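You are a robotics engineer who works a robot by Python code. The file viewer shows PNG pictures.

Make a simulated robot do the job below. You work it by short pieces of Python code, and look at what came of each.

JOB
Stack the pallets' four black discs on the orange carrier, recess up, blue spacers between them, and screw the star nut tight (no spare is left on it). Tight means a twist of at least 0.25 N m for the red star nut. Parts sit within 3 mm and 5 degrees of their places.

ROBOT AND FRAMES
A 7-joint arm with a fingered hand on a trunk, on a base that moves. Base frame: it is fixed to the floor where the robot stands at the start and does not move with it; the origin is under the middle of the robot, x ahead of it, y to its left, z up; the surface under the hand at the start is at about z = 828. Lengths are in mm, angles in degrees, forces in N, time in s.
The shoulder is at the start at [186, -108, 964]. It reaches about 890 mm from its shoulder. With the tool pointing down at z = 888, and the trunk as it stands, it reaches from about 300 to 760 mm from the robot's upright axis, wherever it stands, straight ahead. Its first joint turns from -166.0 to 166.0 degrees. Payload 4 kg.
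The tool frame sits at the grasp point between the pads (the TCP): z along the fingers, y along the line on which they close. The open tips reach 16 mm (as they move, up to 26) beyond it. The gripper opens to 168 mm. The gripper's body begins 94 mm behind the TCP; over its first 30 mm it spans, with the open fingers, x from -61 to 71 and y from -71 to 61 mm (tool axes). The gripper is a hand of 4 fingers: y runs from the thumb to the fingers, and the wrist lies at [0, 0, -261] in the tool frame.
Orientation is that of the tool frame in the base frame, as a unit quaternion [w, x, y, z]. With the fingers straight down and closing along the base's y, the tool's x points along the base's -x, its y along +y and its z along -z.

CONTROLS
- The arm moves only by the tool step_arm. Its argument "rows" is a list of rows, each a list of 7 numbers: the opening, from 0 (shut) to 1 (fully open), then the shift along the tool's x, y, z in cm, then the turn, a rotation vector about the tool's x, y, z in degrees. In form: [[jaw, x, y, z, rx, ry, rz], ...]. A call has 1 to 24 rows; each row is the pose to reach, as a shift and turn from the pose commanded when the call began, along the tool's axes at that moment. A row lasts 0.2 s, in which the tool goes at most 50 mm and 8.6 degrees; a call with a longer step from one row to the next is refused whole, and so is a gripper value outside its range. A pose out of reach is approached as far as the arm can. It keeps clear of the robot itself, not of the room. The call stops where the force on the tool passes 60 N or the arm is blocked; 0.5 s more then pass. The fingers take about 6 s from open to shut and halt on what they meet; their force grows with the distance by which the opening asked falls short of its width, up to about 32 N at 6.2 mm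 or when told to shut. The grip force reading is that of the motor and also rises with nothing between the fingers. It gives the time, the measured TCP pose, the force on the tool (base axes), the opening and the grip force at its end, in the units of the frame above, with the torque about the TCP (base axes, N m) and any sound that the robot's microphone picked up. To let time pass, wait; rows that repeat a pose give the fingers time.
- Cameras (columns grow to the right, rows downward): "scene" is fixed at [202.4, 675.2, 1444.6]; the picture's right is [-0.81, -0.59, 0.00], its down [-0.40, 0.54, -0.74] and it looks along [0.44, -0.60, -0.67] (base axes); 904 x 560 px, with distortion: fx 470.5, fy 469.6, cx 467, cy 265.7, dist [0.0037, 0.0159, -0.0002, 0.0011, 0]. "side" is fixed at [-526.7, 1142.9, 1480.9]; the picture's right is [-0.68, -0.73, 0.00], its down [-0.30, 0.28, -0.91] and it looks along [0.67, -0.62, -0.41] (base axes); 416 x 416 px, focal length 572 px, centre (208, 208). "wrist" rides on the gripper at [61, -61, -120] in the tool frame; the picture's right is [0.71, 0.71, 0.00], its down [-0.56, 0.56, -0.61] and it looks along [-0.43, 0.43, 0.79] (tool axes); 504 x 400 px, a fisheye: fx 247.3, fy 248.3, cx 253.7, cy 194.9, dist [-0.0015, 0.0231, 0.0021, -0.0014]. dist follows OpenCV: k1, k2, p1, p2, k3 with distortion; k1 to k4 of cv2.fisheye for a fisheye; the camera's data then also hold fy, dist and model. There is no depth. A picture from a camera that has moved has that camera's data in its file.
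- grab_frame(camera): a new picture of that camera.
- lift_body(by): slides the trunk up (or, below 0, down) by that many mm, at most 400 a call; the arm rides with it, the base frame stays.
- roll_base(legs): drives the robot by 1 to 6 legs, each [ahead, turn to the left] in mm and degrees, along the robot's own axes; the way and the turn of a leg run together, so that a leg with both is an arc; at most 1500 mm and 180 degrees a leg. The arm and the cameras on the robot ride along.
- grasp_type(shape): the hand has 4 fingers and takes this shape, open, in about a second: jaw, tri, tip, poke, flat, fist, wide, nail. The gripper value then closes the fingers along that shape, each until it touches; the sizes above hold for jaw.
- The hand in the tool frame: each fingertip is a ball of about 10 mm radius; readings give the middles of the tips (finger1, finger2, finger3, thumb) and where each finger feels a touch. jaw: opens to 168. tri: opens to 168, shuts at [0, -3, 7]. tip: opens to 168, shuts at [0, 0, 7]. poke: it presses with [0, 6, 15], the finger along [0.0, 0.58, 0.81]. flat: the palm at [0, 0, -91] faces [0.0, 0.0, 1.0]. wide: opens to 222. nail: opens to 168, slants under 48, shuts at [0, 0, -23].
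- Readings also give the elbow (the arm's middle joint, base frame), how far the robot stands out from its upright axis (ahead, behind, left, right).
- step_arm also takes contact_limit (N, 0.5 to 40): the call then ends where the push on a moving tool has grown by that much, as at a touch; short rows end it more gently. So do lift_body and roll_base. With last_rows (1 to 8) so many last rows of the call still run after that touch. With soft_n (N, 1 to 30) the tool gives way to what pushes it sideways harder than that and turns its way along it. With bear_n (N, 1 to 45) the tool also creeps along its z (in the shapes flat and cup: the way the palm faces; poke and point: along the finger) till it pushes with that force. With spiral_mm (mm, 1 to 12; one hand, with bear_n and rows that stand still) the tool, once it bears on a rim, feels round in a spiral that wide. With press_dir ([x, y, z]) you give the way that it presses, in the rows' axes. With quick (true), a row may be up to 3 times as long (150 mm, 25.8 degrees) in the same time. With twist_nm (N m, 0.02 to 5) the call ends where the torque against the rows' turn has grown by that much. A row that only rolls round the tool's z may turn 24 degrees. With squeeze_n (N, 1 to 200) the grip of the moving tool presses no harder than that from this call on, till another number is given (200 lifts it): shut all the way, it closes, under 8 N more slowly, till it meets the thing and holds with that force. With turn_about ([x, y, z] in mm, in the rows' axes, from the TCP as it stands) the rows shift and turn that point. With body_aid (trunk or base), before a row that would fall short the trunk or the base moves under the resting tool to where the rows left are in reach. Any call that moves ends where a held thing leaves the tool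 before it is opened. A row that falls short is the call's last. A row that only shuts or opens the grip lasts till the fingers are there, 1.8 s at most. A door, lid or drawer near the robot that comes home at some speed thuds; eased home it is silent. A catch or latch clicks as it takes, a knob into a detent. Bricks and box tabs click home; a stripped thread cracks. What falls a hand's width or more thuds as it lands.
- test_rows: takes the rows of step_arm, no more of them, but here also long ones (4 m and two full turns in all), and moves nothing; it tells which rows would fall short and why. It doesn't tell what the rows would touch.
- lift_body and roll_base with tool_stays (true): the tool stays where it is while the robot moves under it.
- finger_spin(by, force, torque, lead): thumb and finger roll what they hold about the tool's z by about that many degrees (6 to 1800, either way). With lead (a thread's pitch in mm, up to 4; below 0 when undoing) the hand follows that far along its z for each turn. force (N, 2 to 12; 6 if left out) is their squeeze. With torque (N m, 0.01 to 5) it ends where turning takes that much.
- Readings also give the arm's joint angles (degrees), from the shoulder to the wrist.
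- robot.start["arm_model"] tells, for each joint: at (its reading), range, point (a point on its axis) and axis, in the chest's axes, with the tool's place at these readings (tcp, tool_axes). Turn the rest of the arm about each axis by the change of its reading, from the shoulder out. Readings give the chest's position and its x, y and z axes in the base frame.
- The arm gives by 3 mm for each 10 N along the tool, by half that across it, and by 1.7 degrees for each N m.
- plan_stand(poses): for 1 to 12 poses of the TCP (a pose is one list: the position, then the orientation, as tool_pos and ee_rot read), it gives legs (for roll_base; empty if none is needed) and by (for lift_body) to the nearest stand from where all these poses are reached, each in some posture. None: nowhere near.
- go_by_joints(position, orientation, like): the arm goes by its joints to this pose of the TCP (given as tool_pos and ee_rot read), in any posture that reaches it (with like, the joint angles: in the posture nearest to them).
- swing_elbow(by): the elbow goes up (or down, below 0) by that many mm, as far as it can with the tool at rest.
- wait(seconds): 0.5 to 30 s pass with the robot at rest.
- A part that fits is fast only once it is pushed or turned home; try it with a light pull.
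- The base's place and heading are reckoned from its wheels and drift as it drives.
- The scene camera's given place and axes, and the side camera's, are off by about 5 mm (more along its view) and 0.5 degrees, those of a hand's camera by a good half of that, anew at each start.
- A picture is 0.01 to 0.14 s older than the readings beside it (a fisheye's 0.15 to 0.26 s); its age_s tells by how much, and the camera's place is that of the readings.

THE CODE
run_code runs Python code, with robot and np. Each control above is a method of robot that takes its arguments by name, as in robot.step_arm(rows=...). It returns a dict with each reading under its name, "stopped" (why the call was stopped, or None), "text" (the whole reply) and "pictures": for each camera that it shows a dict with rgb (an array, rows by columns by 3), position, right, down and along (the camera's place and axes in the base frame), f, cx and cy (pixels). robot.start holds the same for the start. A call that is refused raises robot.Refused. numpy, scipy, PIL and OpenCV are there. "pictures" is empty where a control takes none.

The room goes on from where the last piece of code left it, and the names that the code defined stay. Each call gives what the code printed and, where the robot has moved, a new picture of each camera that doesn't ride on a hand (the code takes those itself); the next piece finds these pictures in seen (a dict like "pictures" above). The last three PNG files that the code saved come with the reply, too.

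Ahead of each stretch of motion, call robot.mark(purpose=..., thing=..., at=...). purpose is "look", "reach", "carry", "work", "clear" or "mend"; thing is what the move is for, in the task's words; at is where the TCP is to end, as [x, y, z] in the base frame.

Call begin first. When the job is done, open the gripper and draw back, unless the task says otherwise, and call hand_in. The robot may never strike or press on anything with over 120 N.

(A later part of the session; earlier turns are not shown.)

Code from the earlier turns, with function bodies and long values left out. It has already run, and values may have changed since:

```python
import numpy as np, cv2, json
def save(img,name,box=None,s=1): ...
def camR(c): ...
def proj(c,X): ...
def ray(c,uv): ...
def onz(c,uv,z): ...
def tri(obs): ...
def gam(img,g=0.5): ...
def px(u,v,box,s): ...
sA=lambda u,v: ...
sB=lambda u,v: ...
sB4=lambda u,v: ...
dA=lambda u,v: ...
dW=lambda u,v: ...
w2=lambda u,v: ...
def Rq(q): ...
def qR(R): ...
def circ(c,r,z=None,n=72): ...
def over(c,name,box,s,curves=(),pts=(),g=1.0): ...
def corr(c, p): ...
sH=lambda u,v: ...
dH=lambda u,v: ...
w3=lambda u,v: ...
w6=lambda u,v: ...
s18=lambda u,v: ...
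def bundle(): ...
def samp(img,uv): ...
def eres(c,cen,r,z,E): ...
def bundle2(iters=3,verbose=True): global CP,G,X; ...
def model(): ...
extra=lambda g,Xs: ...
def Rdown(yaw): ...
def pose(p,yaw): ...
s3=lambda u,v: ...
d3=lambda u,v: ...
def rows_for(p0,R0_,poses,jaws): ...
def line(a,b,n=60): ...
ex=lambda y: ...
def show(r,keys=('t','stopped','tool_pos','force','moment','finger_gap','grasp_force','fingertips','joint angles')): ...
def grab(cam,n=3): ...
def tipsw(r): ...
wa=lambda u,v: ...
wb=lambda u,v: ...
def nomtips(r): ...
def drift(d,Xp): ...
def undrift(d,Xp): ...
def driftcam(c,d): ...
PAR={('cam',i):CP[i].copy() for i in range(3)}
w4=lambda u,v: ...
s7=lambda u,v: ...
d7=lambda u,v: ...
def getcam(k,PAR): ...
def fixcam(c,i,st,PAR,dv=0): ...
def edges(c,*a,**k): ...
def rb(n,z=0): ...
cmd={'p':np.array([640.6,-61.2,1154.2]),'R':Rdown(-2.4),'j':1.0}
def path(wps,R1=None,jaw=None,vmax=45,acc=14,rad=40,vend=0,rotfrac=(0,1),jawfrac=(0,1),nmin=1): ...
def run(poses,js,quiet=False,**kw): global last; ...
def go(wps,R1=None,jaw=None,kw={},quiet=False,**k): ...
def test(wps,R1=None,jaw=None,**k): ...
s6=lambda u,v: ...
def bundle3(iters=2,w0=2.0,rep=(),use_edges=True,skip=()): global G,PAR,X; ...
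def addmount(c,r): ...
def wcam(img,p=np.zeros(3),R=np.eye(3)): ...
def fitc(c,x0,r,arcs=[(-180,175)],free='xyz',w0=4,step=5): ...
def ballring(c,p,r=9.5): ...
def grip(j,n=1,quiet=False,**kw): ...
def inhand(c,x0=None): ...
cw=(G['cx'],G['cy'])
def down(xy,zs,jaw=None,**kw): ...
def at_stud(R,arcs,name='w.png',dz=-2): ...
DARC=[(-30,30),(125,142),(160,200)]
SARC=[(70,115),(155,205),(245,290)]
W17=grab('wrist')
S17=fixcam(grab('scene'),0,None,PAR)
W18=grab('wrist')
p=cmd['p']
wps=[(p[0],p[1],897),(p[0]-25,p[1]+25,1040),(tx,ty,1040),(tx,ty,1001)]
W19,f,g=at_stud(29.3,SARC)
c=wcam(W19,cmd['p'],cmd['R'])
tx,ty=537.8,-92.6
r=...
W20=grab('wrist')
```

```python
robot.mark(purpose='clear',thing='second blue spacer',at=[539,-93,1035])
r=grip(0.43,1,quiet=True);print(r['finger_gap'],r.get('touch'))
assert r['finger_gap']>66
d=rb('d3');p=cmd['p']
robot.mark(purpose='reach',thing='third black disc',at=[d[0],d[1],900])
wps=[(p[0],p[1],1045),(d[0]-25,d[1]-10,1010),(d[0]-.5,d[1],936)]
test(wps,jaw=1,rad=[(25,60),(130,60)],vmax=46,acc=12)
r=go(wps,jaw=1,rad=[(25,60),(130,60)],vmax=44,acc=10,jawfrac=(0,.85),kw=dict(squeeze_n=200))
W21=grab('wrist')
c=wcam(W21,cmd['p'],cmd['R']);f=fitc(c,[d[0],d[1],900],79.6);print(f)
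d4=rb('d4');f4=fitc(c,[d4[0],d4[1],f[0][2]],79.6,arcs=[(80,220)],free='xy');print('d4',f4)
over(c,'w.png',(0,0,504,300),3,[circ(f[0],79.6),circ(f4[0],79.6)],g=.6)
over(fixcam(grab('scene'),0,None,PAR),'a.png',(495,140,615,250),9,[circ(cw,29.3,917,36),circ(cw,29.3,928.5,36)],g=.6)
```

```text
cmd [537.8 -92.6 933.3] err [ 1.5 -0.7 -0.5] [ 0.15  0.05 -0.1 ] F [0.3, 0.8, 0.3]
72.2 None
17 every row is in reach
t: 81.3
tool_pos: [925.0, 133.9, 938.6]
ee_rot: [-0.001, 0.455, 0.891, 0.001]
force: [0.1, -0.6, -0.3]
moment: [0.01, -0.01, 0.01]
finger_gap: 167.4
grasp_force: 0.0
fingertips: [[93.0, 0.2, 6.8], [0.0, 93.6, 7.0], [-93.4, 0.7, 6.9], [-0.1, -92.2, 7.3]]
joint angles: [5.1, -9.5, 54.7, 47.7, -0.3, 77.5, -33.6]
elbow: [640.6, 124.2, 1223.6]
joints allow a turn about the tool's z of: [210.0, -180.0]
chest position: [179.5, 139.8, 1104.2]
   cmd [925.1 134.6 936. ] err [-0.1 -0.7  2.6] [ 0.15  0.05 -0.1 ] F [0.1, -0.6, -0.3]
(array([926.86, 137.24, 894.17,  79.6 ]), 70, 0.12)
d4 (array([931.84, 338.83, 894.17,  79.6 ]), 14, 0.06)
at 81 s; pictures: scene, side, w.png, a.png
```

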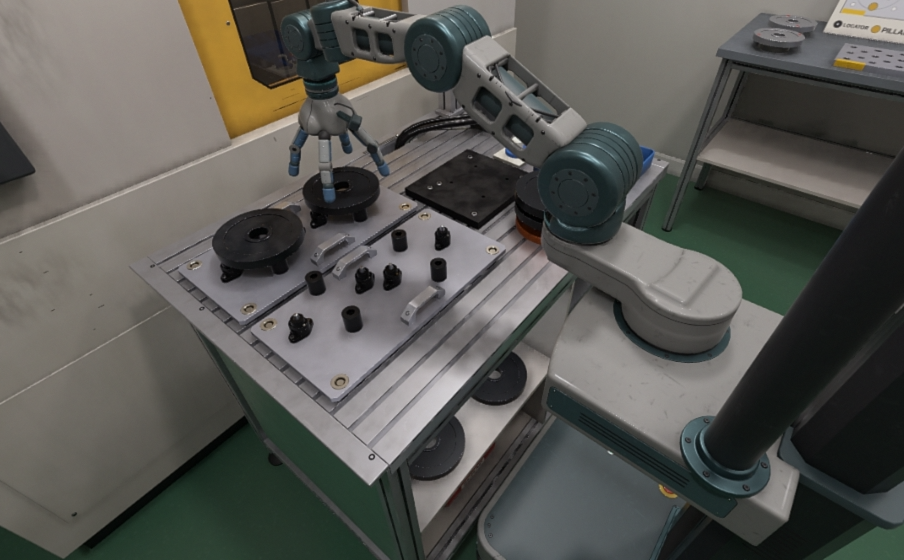

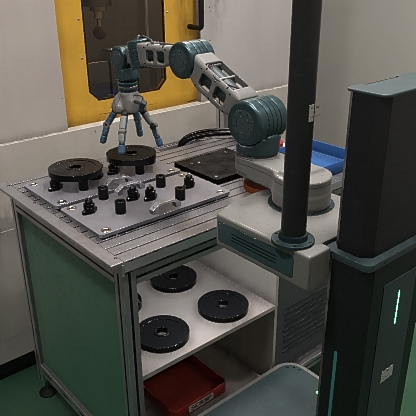

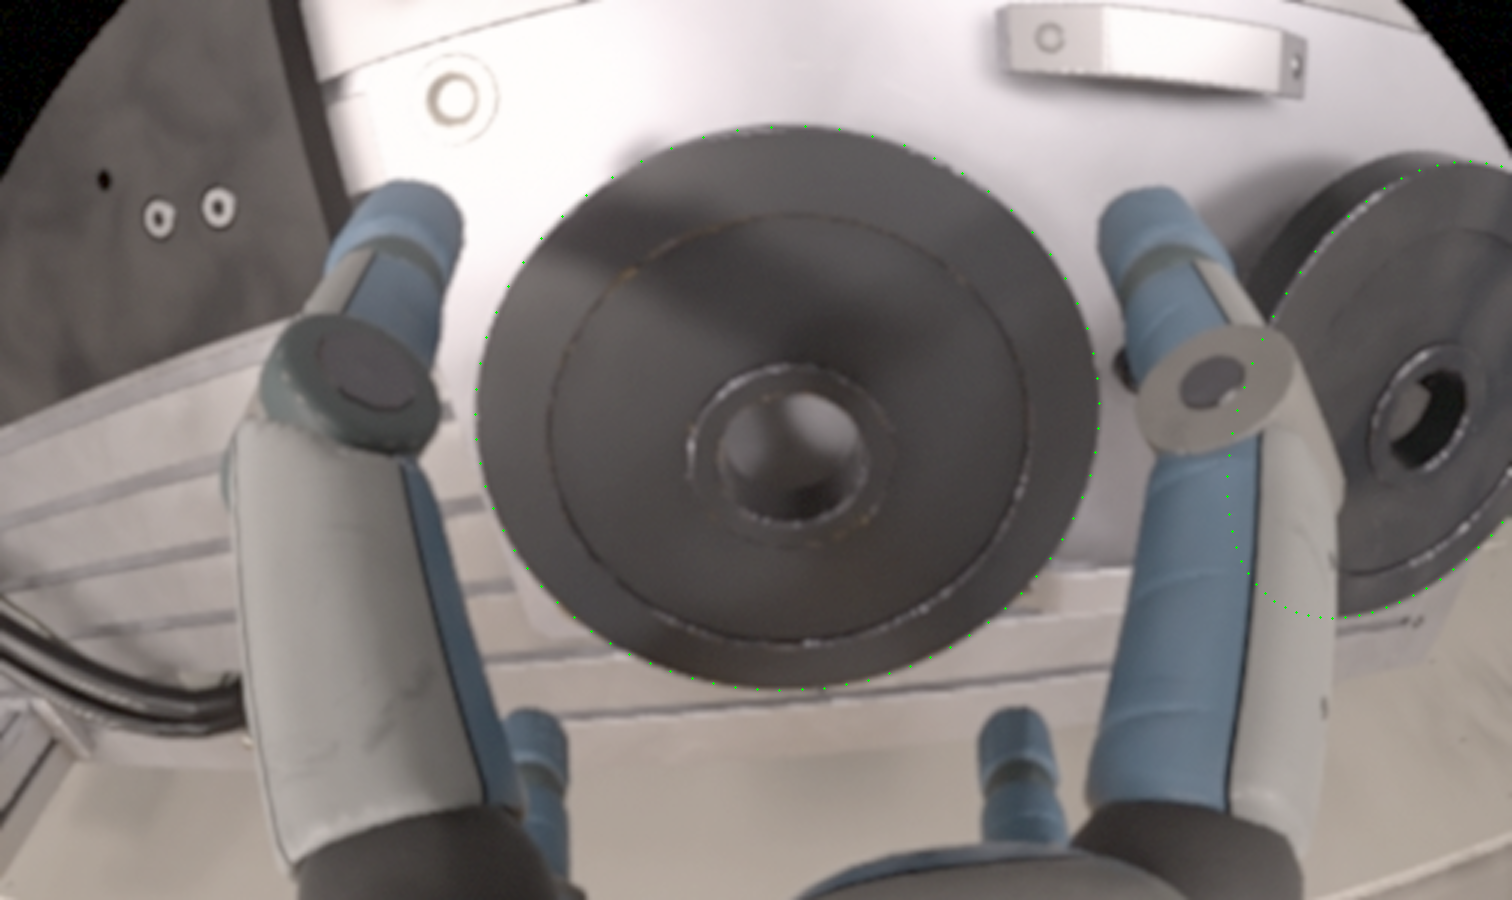

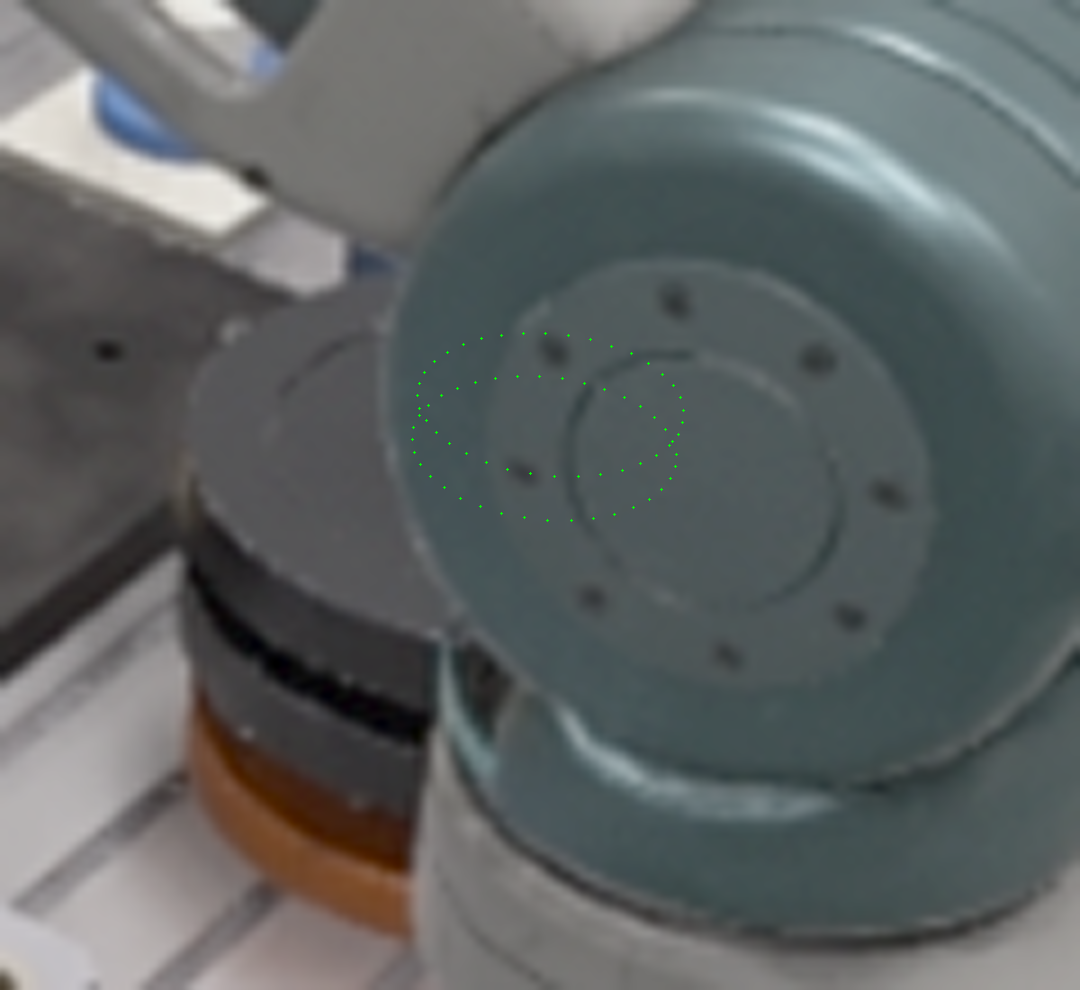

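```python
r=go([(926.1,137.8,922),(926.1,137.8,896.5)],vmax=14,acc=7,rad=5,quiet=True)
assert not r['stopped'] and abs(r['force'][2])<4
c,f=inhand(grab('wrist'))
assert np.hypot(f[0]-.7,f[1]+.8)<2.5 and -4<f[2]<3
r=grip(0,2)
assert all(t is not None for t in r['touch']) and 156<r['finger_gap']<163
robot.mark(purpose='carry',thing='third black disc',at=[540,-91,950])
p=cmd['p'];tx,ty=539.3,-91.0
wps=[(p[0],p[1],935),(p[0]-60,p[1]-25,1045),(tx,ty,1045),(tx,ty,1000)]
test(wps,vmax=40,acc=7,rad=[8,(55,130),(35,22)])
r=go(wps,vmax=40,acc=7,rad=[8,(55,130),(35,22)])
W22,f,g=at_stud(79.6,DARC)
over(fixcam(grab('scene'),0,None,PAR),'a.png',(495,120,615,250),9,[circ(cw,29.3,917,36),circ(cw,29.3,928.5,36)],g=.6)
```

```text
cmd [926.1 137.8 896.5] err [ 0.1  1.1 -0.2] [ 0.15  0.05 -0.1 ] F [-0.3, 0.0, -0.6]
disc in hand (base axes) (array([ 0.02, -2.46, -0.51, 79.6 ]), 38, 0.14)
t: 83.8
tool_pos: [925.4, 137.0, 897.8]
ee_rot: [0.0, 0.455, 0.89, 0.001]
force: [-1.4, -1.8, 2.2]
mean force: [-0.68, -0.58, 0.99]
moment: [0.08, -0.07, -0.05]
finger_gap: 160.1
grasp_force: 31.9
fingertips: [[86.9, -0.4, 8.5], [0.0, 87.0, 8.2], [-87.5, 0.0, 9.1], [-0.6, -87.3, 7.2]]
touch: [[79.9, 0.0, -0.7], [0.0, 80.8, -1.2], [-80.0, 0.5, 0.1], [-0.4, -79.5, -1.7]]
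joint angles: [5.5, -10.3, 57.0, 51.8, -0.3, 71.1, -33.0]
elbow: [641.6, 123.4, 1216.3]
joints allow a turn about the tool's z of: [210.0, -140.0]
chest position: [179.1, 139.6, 1104.2]
   cmd [926.1 137.8 896.5] err [-0.7 -0.8  1.3] [ 0.1  -0.05 -0.16] F [-1.4, -1.8, 2.2]
20 every row is in reach
t: 88.3
tool_pos: [541.7, -91.7, 998.1]
ee_rot: [0.0, 0.454, 0.891, 0.002]
force: [-0.1, 0.0, -8.9]
moment: [0.0, 0.01, 0.0]
finger_gap: 159.8
grasp_force: 31.3
fingertips: [[86.9, -0.4, 8.5], [0.0, 87.0, 8.2], [-87.5, 0.0, 9.1], [-0.6, -87.3, 7.2]]
touch: [[79.7, -0.3, -0.6], [0.6, 80.2, -0.4], [-80.1, -0.2, -1.0], [0.4, -80.3, -0.8]]
joint angles: [46.4, -20.4, -18.8, 137.1, -0.3, 61.6, -64.1]
elbow: [304.4, 35.5, 1362.9]
joints allow a turn about the tool's z of: [260.0, -120.0]
chest position: [179.3, 138.7, 1104.9]
   cmd [ 539.3  -91.  1000. ] err [ 2.4 -0.7 -1.9] [ 0.2 -0.1 -0. ] F [-0.1, 0.0, -8.9]
part (array([540.22, -92.02, 999.31,  79.6 ]), 33, 0.28) stud (array([539.5 , -91.43, 997.8 ,   5.2 ]), 21, 0.15) diff [-0.7  0.6]
at 88 s; pictures: scene, side, w.png, a.png
```

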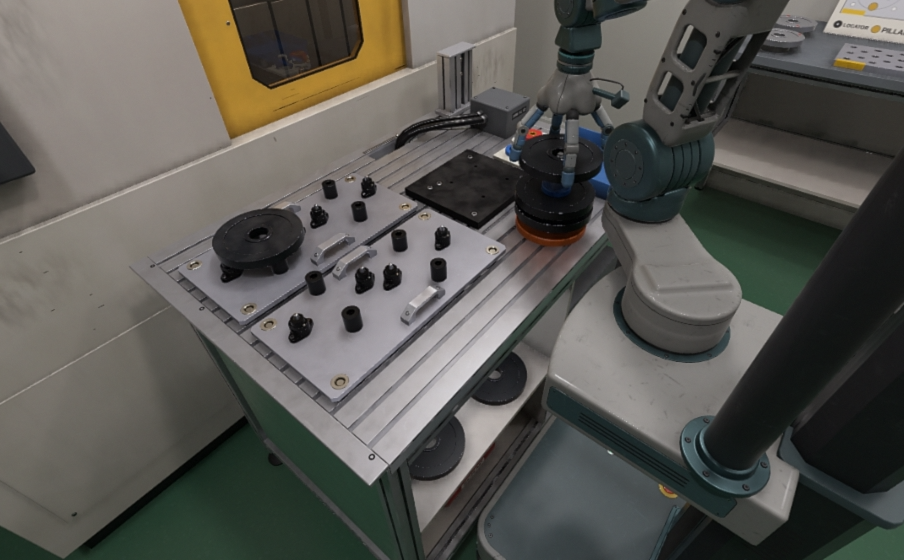

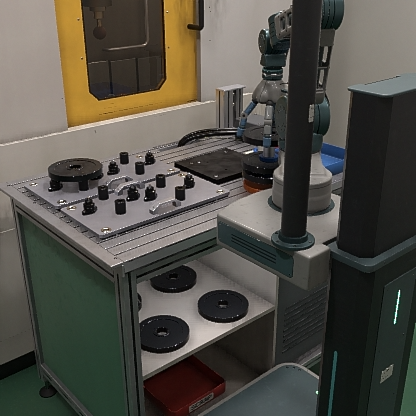

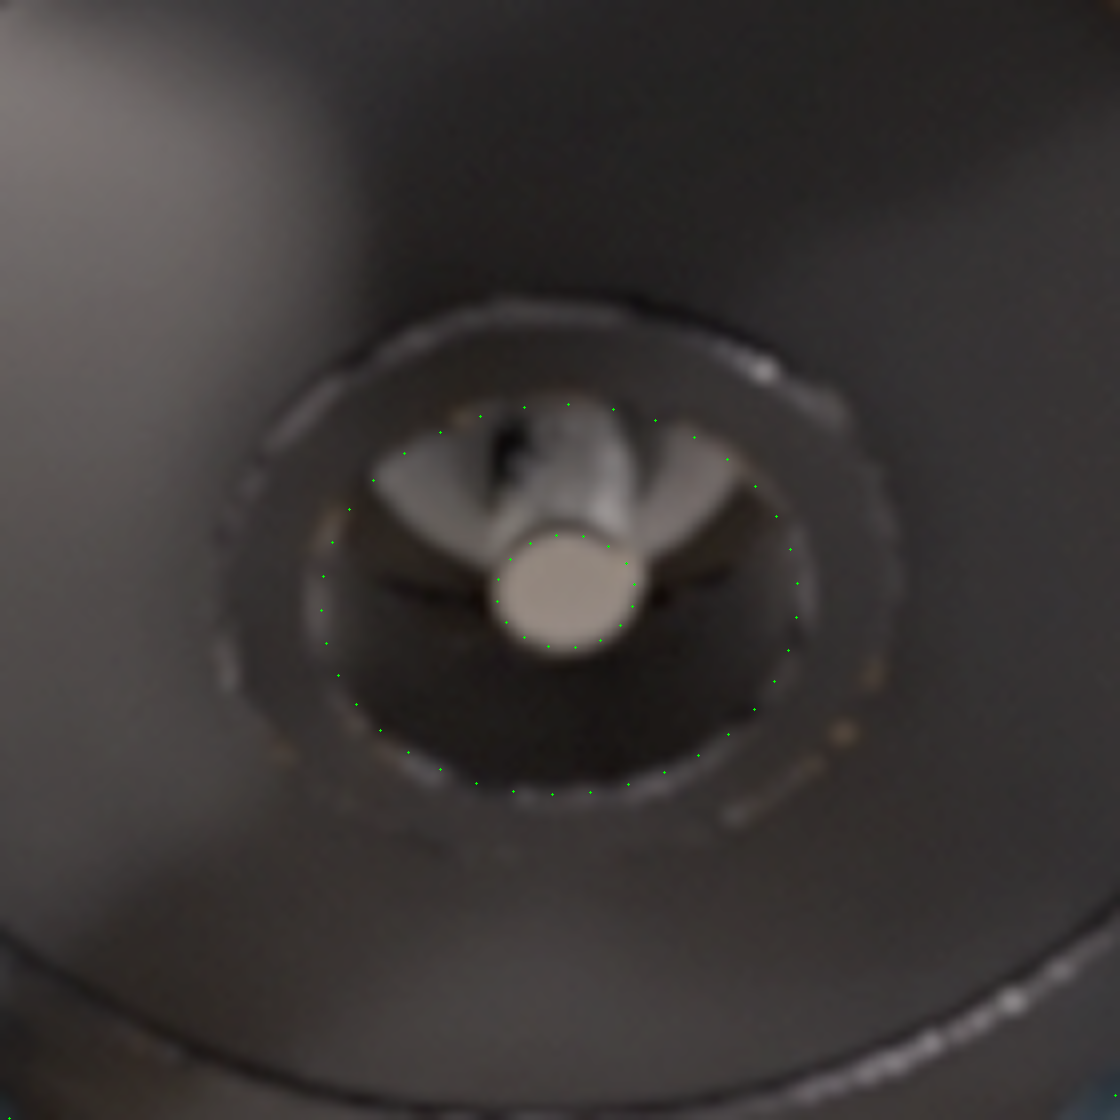

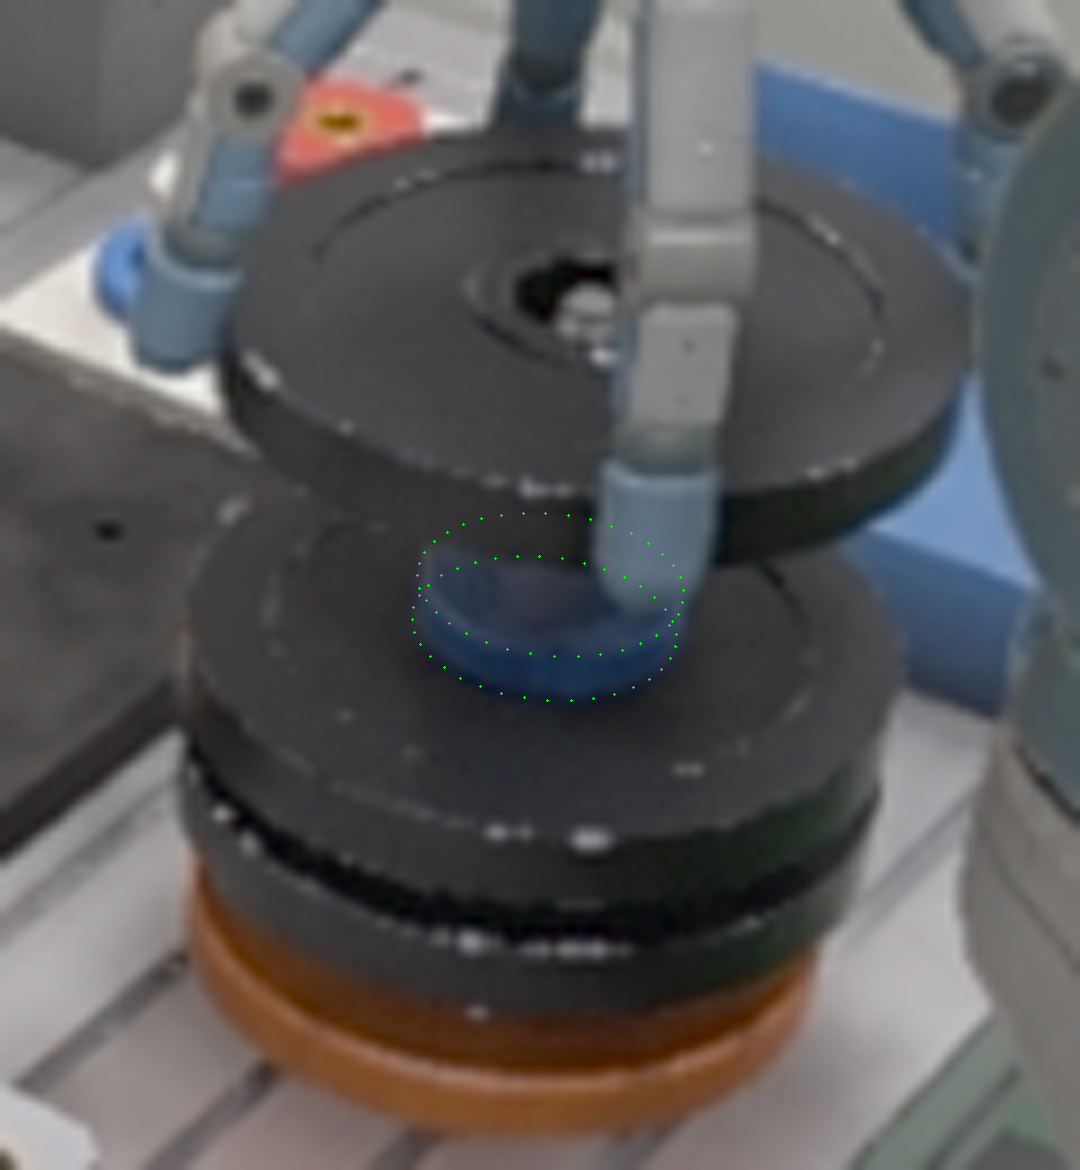

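```python
tx,ty=539.2,-90.7
r=down((tx,ty),[996.5,993,990,987.5,984.5,979,972,965,958,954,951.5,950,948.5,947,945.5,944,942.5],contact_limit=9)
assert r['stopped'] and 944<r['tool_pos'][2]<952.5
robot.mark(purpose='clear',thing='third black disc',at=[540,-91,1035])
r=grip(1,1,quiet=True);print(r['finger_gap'],r.get('touch'),r['grasp_force'])
assert r['finger_gap']>165 and r['grasp_force']<1.5
robot.mark(purpose='reach',thing='third blue spacer',at=[752,-298,853])
p=cmd['p']
wps=[(p[0],p[1],1045),(752,-298.4,1025),(752,-298.4,884)]
r=go(wps,jaw=76/168,rad=[(25,60),(110,90)],vmax=40,acc=9,jawfrac=(.2,1))
W23=grab('wrist');r23=r;p23=cmd['p'].copy()
c=wcam(W23,cmd['p'],cmd['R']);f=fitc(c,[752,-298,850.5],28.6,arcs=[(-130,130)]);print(f)
over(c,'w.png',(80,60,380,320),4,[circ(f[0],28.6)]+[circ(f[0],28.6,f[0][2]-k*11.5,36) for k in (1,)],g=.8)
S23=fixcam(grab('scene'),0,None,PAR)
over(S23,'a.png',(470,80,615,250),7,[circ(cw,79.6,948.5),circ(cw,79.6,928.5)],g=.6)
```

```text
STOPPED stopped in row 17: the force on the tool changed by as much as was asked; the commanded pose now lies on the row's line, as far along as the tool got
t: 92.7
tool_pos: [541.9, -90.8, 947.8]
ee_rot: [0.001, 0.454, 0.891, 0.002]
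force: [-0.5, -0.4, -6.9]
moment: [0.04, -0.04, 0.01]
finger_gap: 159.8
grasp_force: 32.1
fingertips: [[86.9, -0.4, 8.5], [0.0, 87.0, 8.2], [-87.5, 0.0, 9.1], [-0.6, -87.3, 7.2]]
touch: [[79.9, -0.3, -1.0], [0.3, 80.3, -0.6], [-80.4, -0.1, -0.6], [-0.3, -79.7, -1.5]]
joint angles: [46.3, -20.1, -12.9, 143.3, -0.3, 49.5, -64.3]
elbow: [327.5, 25.2, 1368.1]
joints allow a turn about the tool's z of: [260.0, -120.0]
chest position: [179.3, 138.9, 1104.8]
stopped in row 17: the force on the tool changed by as much as was asked; the commanded pose now lies on the row's line, as far along as the tool got
   cmd [541.9 -90.8 947.8] err [0. 0. 0.] [ 0.15 -0.21 -0.  ] F [-0.5, -0.4, -6.9]
   cmd [539.2 -90.7 948.2] err [ 2.7  0.  -0.2] [ 0.15 -0.21 -0.  ] F [0.3, -0.1, -0.3]
167.7 [[79.8, 0.5, -1.0], [0.6, 78.9, -1.1], None, [0.0, -80.7, -1.0]] 0.0
t: 97.8
tool_pos: [752.5, -300.4, 882.9]
ee_rot: [0.0, 0.454, 0.891, 0.001]
force: [0.5, 0.2, -0.7]
moment: [0.02, -0.03, 0.02]
finger_gap: 77.7
grasp_force: 0.1
fingertips: [[48.9, -0.5, 7.2], [0.0, 48.3, 7.3], [-47.4, 0.7, 6.6], [0.1, -47.8, 5.9]]
joint angles: [43.2, -6.8, 53.9, 60.3, -0.3, 65.8, -74.4]
elbow: [537.6, -128.6, 1228.1]
joints allow a turn about the tool's z of: [250.0, -100.0]
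chest position: [179.0, 139.1, 1104.9]
   cmd [ 752.  -298.4  884. ] err [ 0.5 -2.  -1.1] [ 0.1  -0.05 -0.  ] F [0.5, 0.2, -0.7]
(array([ 753.25, -296.56,  847.61,   28.6 ]), 46, 0.13)
at 98 s; pictures: scene, side, w.png, a.png
```

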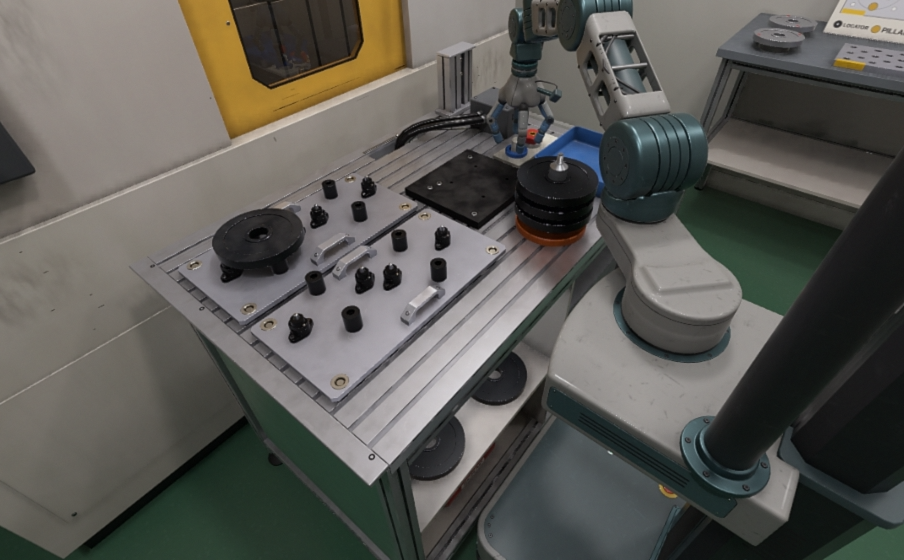

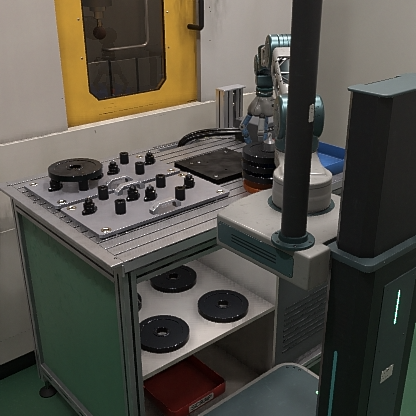

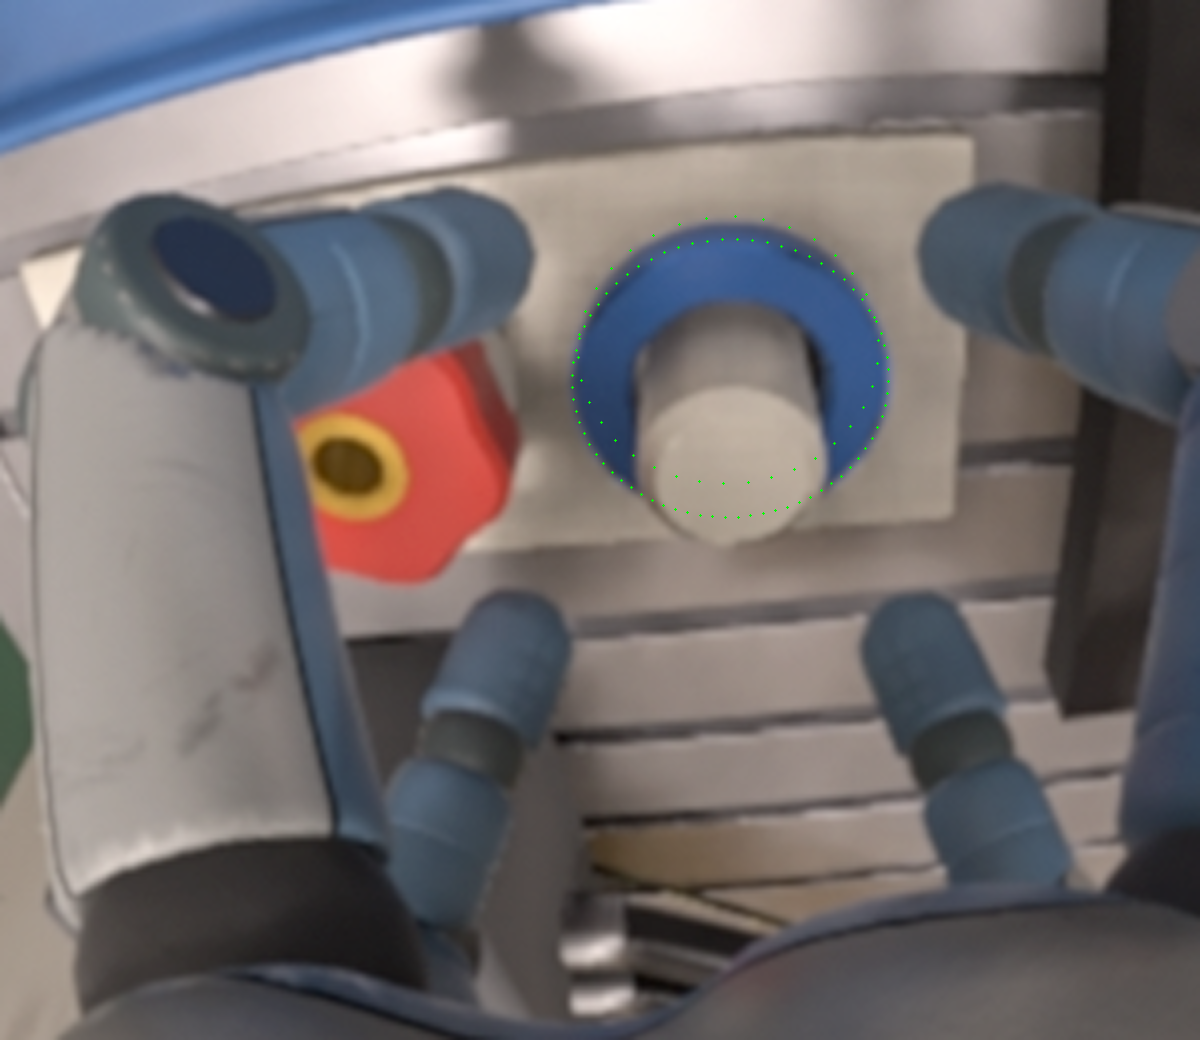

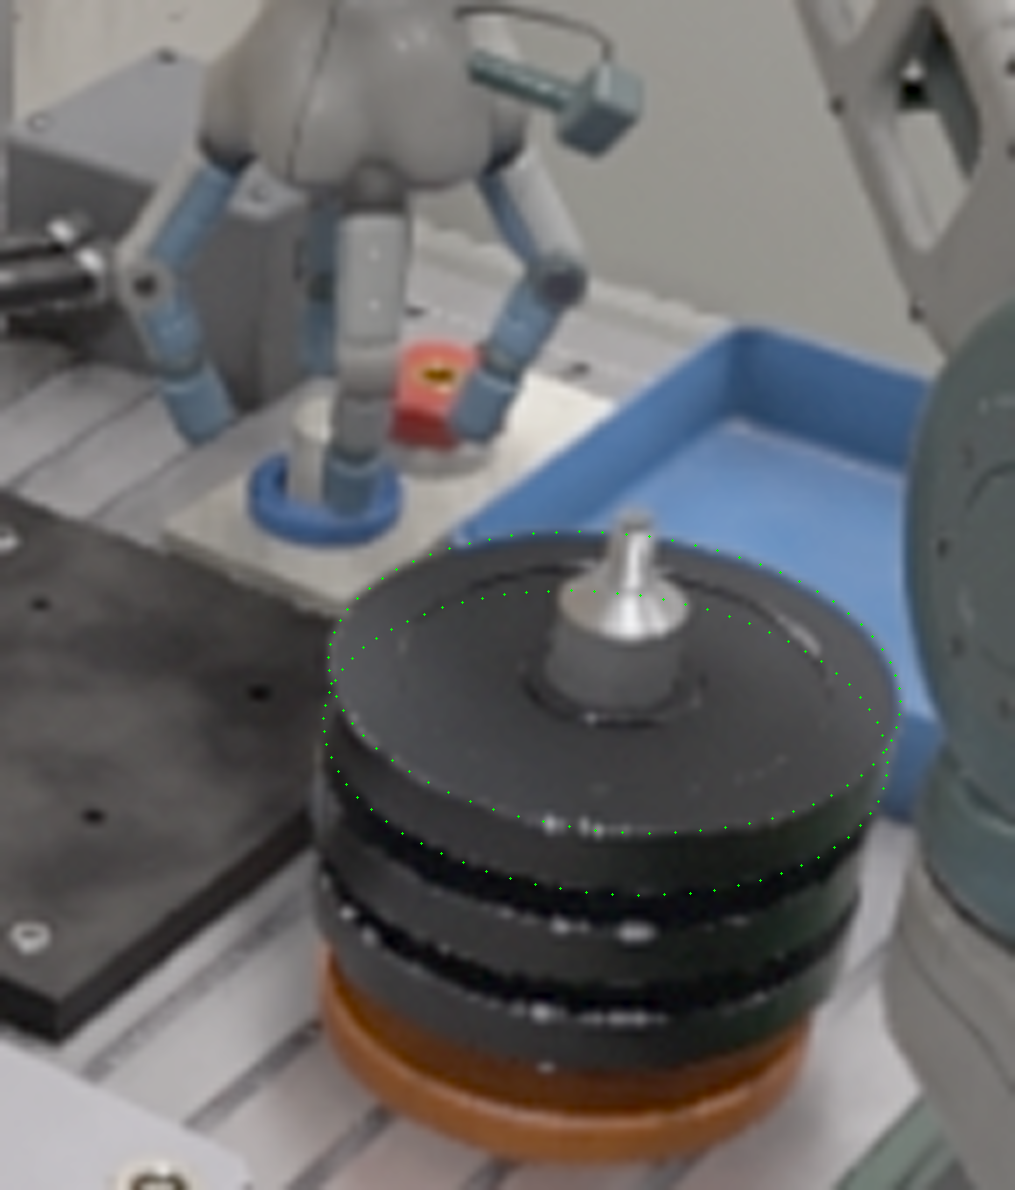

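```python
tx,ty=751.8,-296.8
r=down((tx,ty),[879,872,865,859.5,856.5,855,853.8,852.6,851.4,850.2],jaw=72/168,contact_limit=4)
save(gam(grab('wrist')['rgb'],.8),'w.png',(100,60,400,320),4)
```

```text
STOPPED stopped in row 8: the force on the tool changed by as much as was asked; the commanded pose now lies on the row's line, as far along as the tool got
t: 100.2
tool_pos: [752.9, -297.8, 854.9]
ee_rot: [0.0, 0.454, 0.891, 0.001]
force: [-0.4, 0.1, 1.1]
moment: [-0.04, 0.01, 0.0]
finger_gap: 72.2
grasp_force: 0.0
fingertips: [[46.2, -0.1, 6.8], [0.2, 44.8, 7.3], [-45.9, -0.5, 6.6], [-0.2, -45.5, 6.4]]
touch: [-, -, [-48.5, -1.9, 18.3], -]
joint angles: [43.1, -6.9, 56.2, 61.8, -0.3, 61.9, -74.3]
elbow: [540.7, -130.8, 1215.4]
joints allow a turn about the tool's z of: [250.0, -100.0]
chest position: [179.0, 139.1, 1104.9]
stopped in row 8: the force on the tool changed by as much as was asked; the commanded pose now lies on the row's line, as far along as the tool got
   cmd [ 752.9 -297.8  854.9] err [0. 0. 0.] [ 0.1  -0.05 -0.  ] F [-0.4, 0.1, 1.1]
at 100 s; pictures: scene, side, w.png
```

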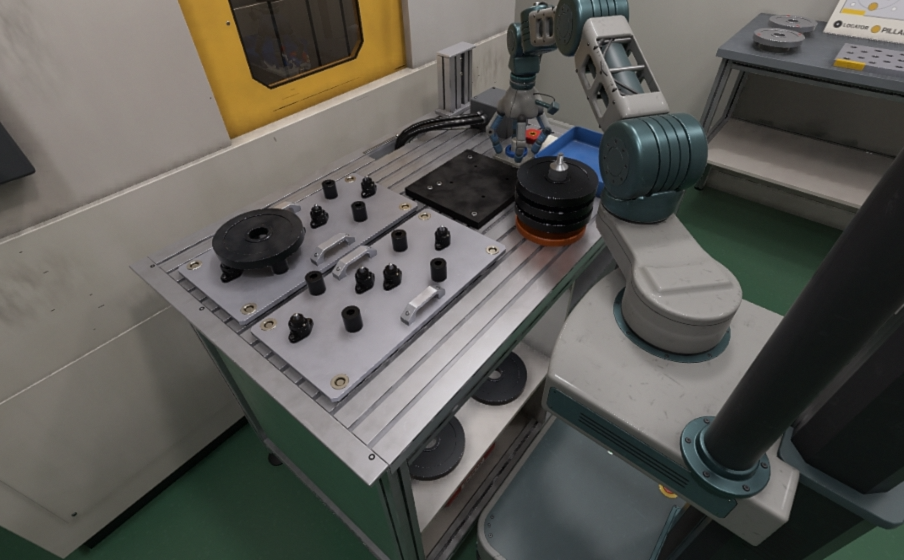

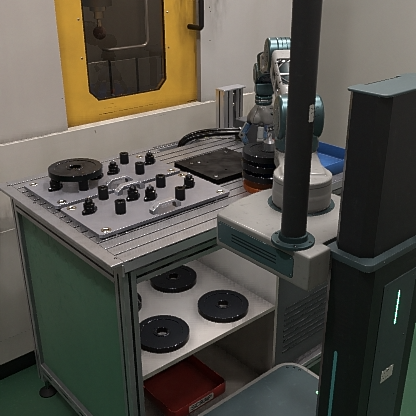

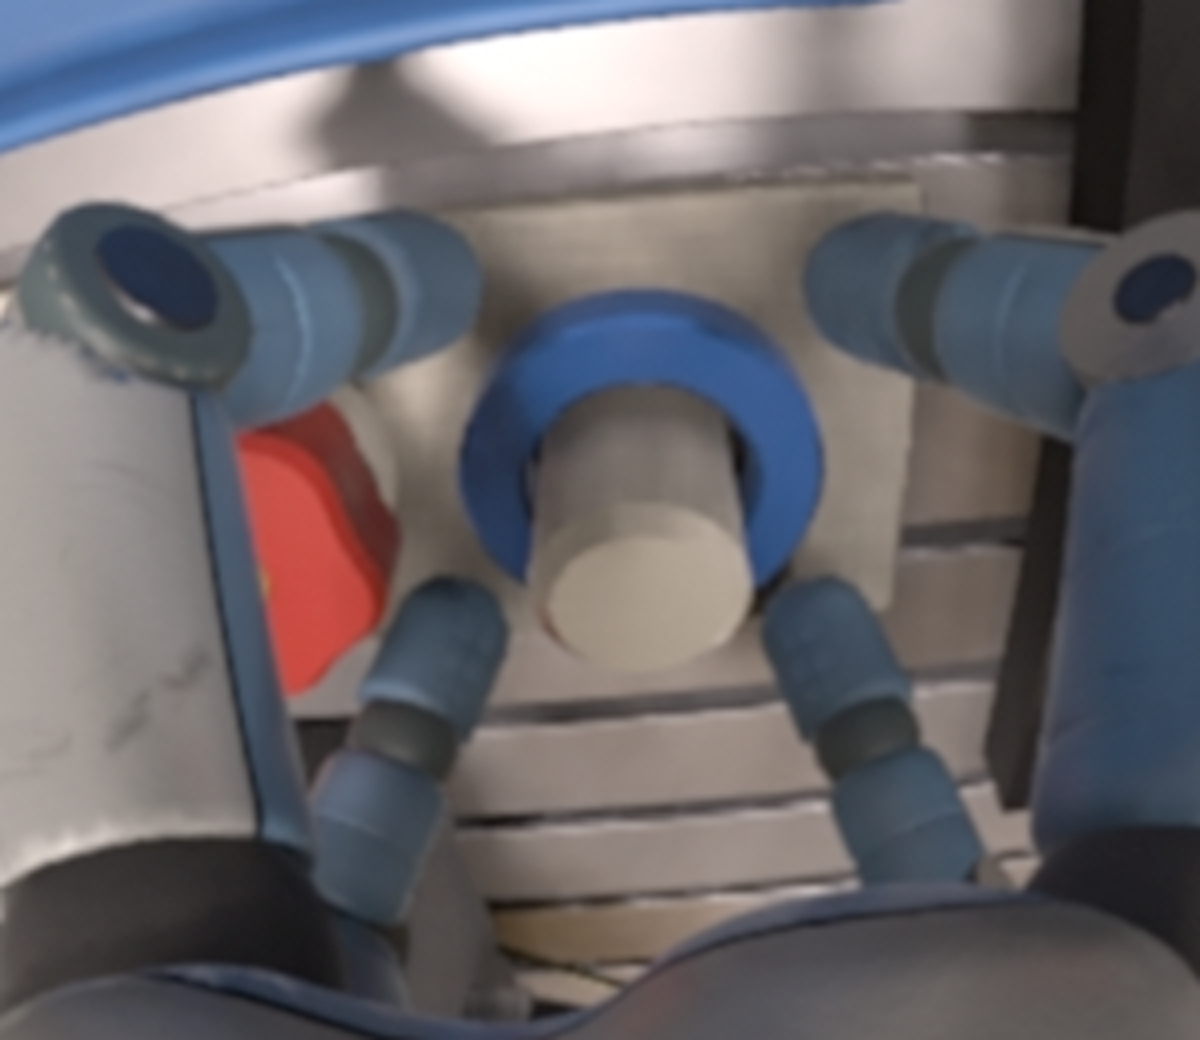

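```python
p=cmd['p']-[0,0,0.7]
r=run([(p,cmd['R'])]*3,[0,0,0],squeeze_n=12)
W24=grab('wrist');c=wcam(W24,np.zeros(3),cmd['R']);print(fitc(c,[1,0,-6],29.3,arcs=[(70,115),(245,290)],step=3))
save(gam(W24['rgb'],.8),'w.png',(150,80,370,270),5)
```

```text
t: 102.0
tool_pos: [752.7, -297.2, 855.4]
ee_rot: [0.002, 0.455, 0.89, 0.002]
force: [1.5, 0.0, 2.8]
mean force: [0.37, 0.55, 2.31]
moment: [0.01, -0.03, 0.01]
finger_gap: 53.7
grasp_force: 11.7
fingertips: [[34.1, 0.1, 5.5], [0.2, 34.9, 5.7], [-35.1, 0.3, 5.9], [-0.9, -33.9, 5.8]]
touch: [[27.7, 0.1, 6.4], [0.2, 30.4, 8.1], [-29.2, -1.2, 7.2], [0.3, -27.9, 6.5]]
joint angles: [43.1, -6.9, 56.0, 62.4, -0.5, 61.5, -74.1]
elbow: [541.3, -131.1, 1222.7]
joints allow a turn about the tool's z of: [250.0, -100.0]
chest position: [178.9, 139.2, 1104.9]
   cmd [ 751.8 -296.8  854.6] err [ 0.9 -0.4  0.8] [ 0.1  -0.31 -0.16] F [1.5, 0.0, 2.8]
(array([ 2.88, -1.08, -9.93, 29.3 ]), 32, 0.12)
at 102 s; pictures: scene, side, w.png
```

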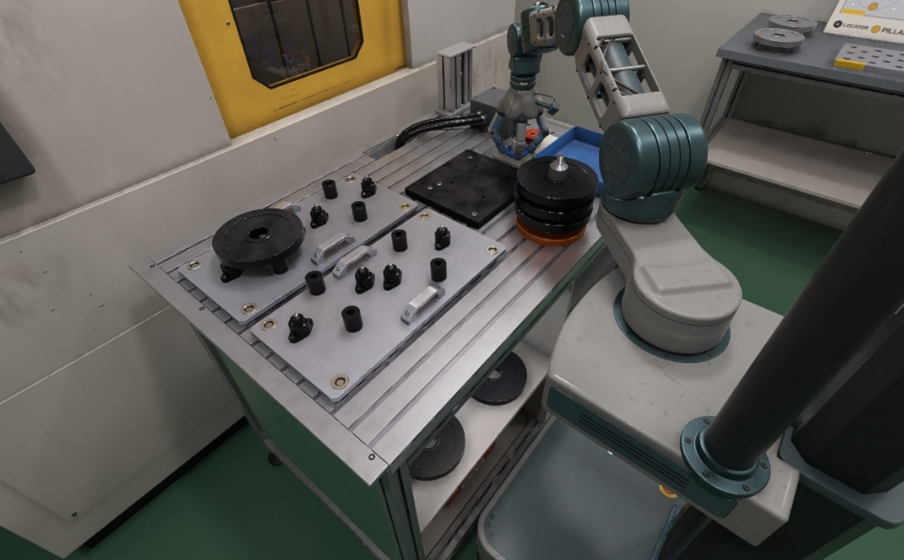

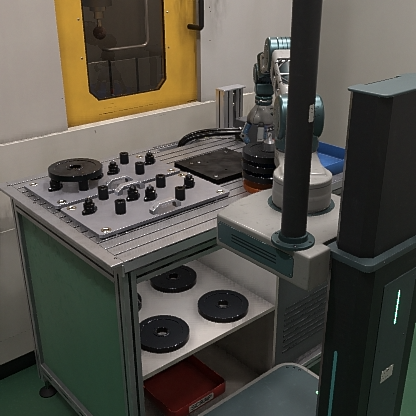

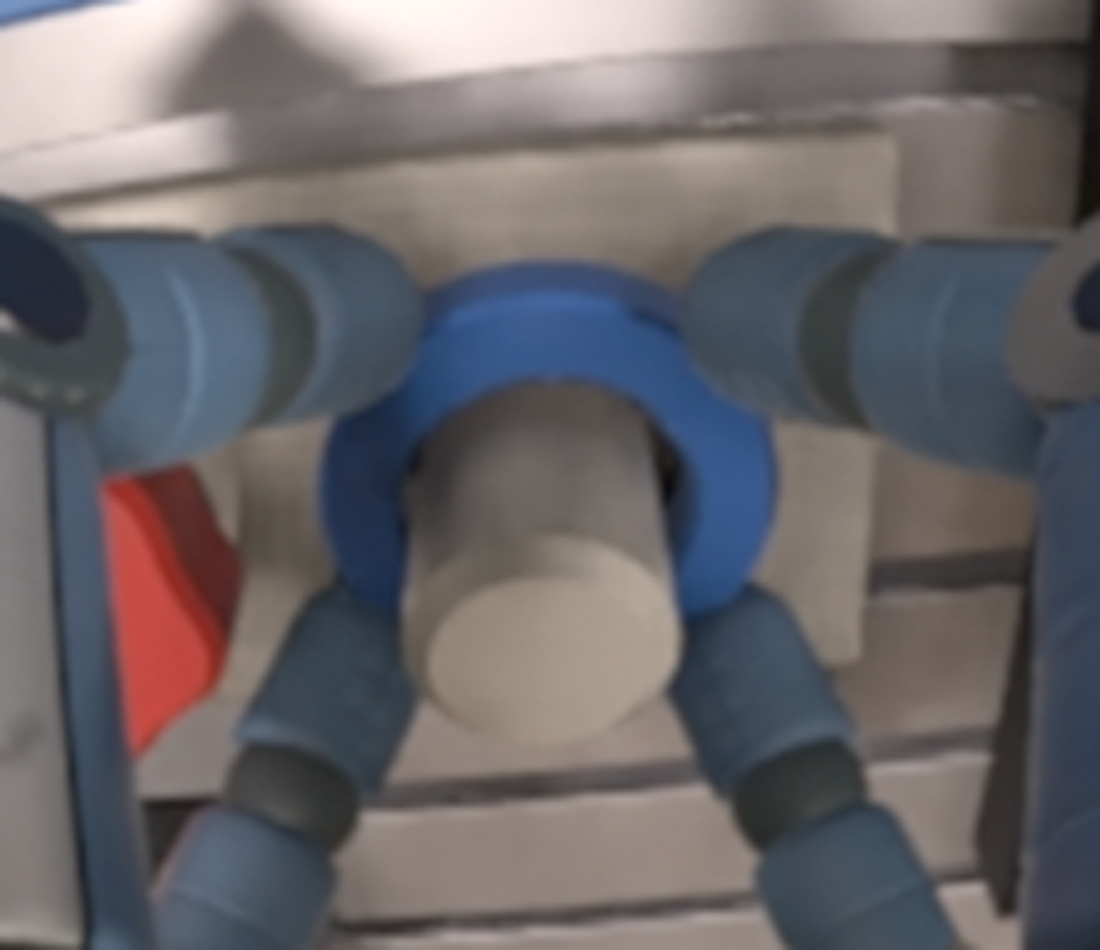

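```python
robot.mark(purpose='carry',thing='third blue spacer',at=[540,-92,966])
p=cmd['p']
r=go([(p[0],p[1],885)],vmax=8,acc=4)
W25=grab('wrist');c=wcam(W25,np.zeros(3),cmd['R']);f=fitc(c,[1,0,-7],29.3,arcs=SARC,step=3);print(f)
save(gam(W25['rgb'],.8),'b.png',(150,80,370,270),5)
assert not r['stopped'] and all(t is not None and t[2]<9 for t in r['touch']) and r['finger_gap']>51
tx,ty=538.2,-92.0
wps=[(p[0],p[1],905),(p[0]-25,p[1]+25,1045),(tx,ty,1045),(tx,ty,1005)]
r=go(wps,vmax=40,acc=8,rad=[5,(80,70),(30,22)])
W26,f,g=at_stud(29.3,SARC,dz=-7)
```

```text
t: 103.5
tool_pos: [752.7, -297.2, 885.8]
ee_rot: [0.001, 0.455, 0.891, 0.001]
force: [0.4, -0.8, -0.4]
moment: [-0.01, -0.03, -0.02]
finger_gap: 53.7
grasp_force: 12.0
fingertips: [[34.1, 0.1, 5.5], [0.2, 34.9, 5.7], [-35.1, 0.3, 5.9], [-0.9, -33.9, 5.8]]
touch: [[27.8, 0.5, 5.1], [0.5, 29.6, 5.8], [-29.0, 0.4, 6.2], [0.2, -28.7, 6.2]]
joint angles: [42.9, -6.7, 53.1, 61.5, -0.3, 65.3, -74.3]
elbow: [533.9, -129.2, 1233.3]
joints allow a turn about the tool's z of: [250.0, -100.0]
chest position: [179.1, 139.1, 1104.9]
   cmd [ 751.8 -296.8  885. ] err [ 0.9 -0.4  0.8] [ 0.05 -0.15 -0.1 ] F [0.4, -0.8, -0.4]
(array([ 3.04, -1.21, -9.75, 29.3 ]), 48, 0.11)
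t: 107.1
tool_pos: [538.2, -94.4, 1004.1]
ee_rot: [0.001, 0.455, 0.891, 0.001]
force: [0.9, -0.4, -0.9]
moment: [0.01, 0.02, -0.01]
finger_gap: 53.7
grasp_force: 11.8
fingertips: [[34.1, 0.1, 5.5], [0.2, 34.9, 5.7], [-35.1, 0.3, 5.9], [-0.9, -33.9, 5.8]]
touch: [[27.9, 0.3, 6.2], [-0.4, 29.3, 6.0], [-28.8, 0.3, 5.9], [-0.5, -27.8, 6.4]]
joint angles: [44.9, -17.1, -20.0, 137.0, -0.3, 62.9, -65.9]
elbow: [304.8, 40.8, 1364.6]
joints allow a turn about the tool's z of: [270.0, -120.0]
chest position: [178.7, 138.2, 1104.8]
   cmd [ 538.2  -92.  1005. ] err [ 0.  -2.4 -0.9] [ 0.05 -0.15 -0.1 ] F [0.9, -0.4, -0.9]
part (array([539.87, -93.09, 997.11,  29.3 ]), 49, 0.1) stud (array([540.4 , -90.46, 997.8 ,   5.2 ]), 23, 0.08) diff [0.5 2.6]
at 107 s; pictures: scene, side, b.png, w.png
```

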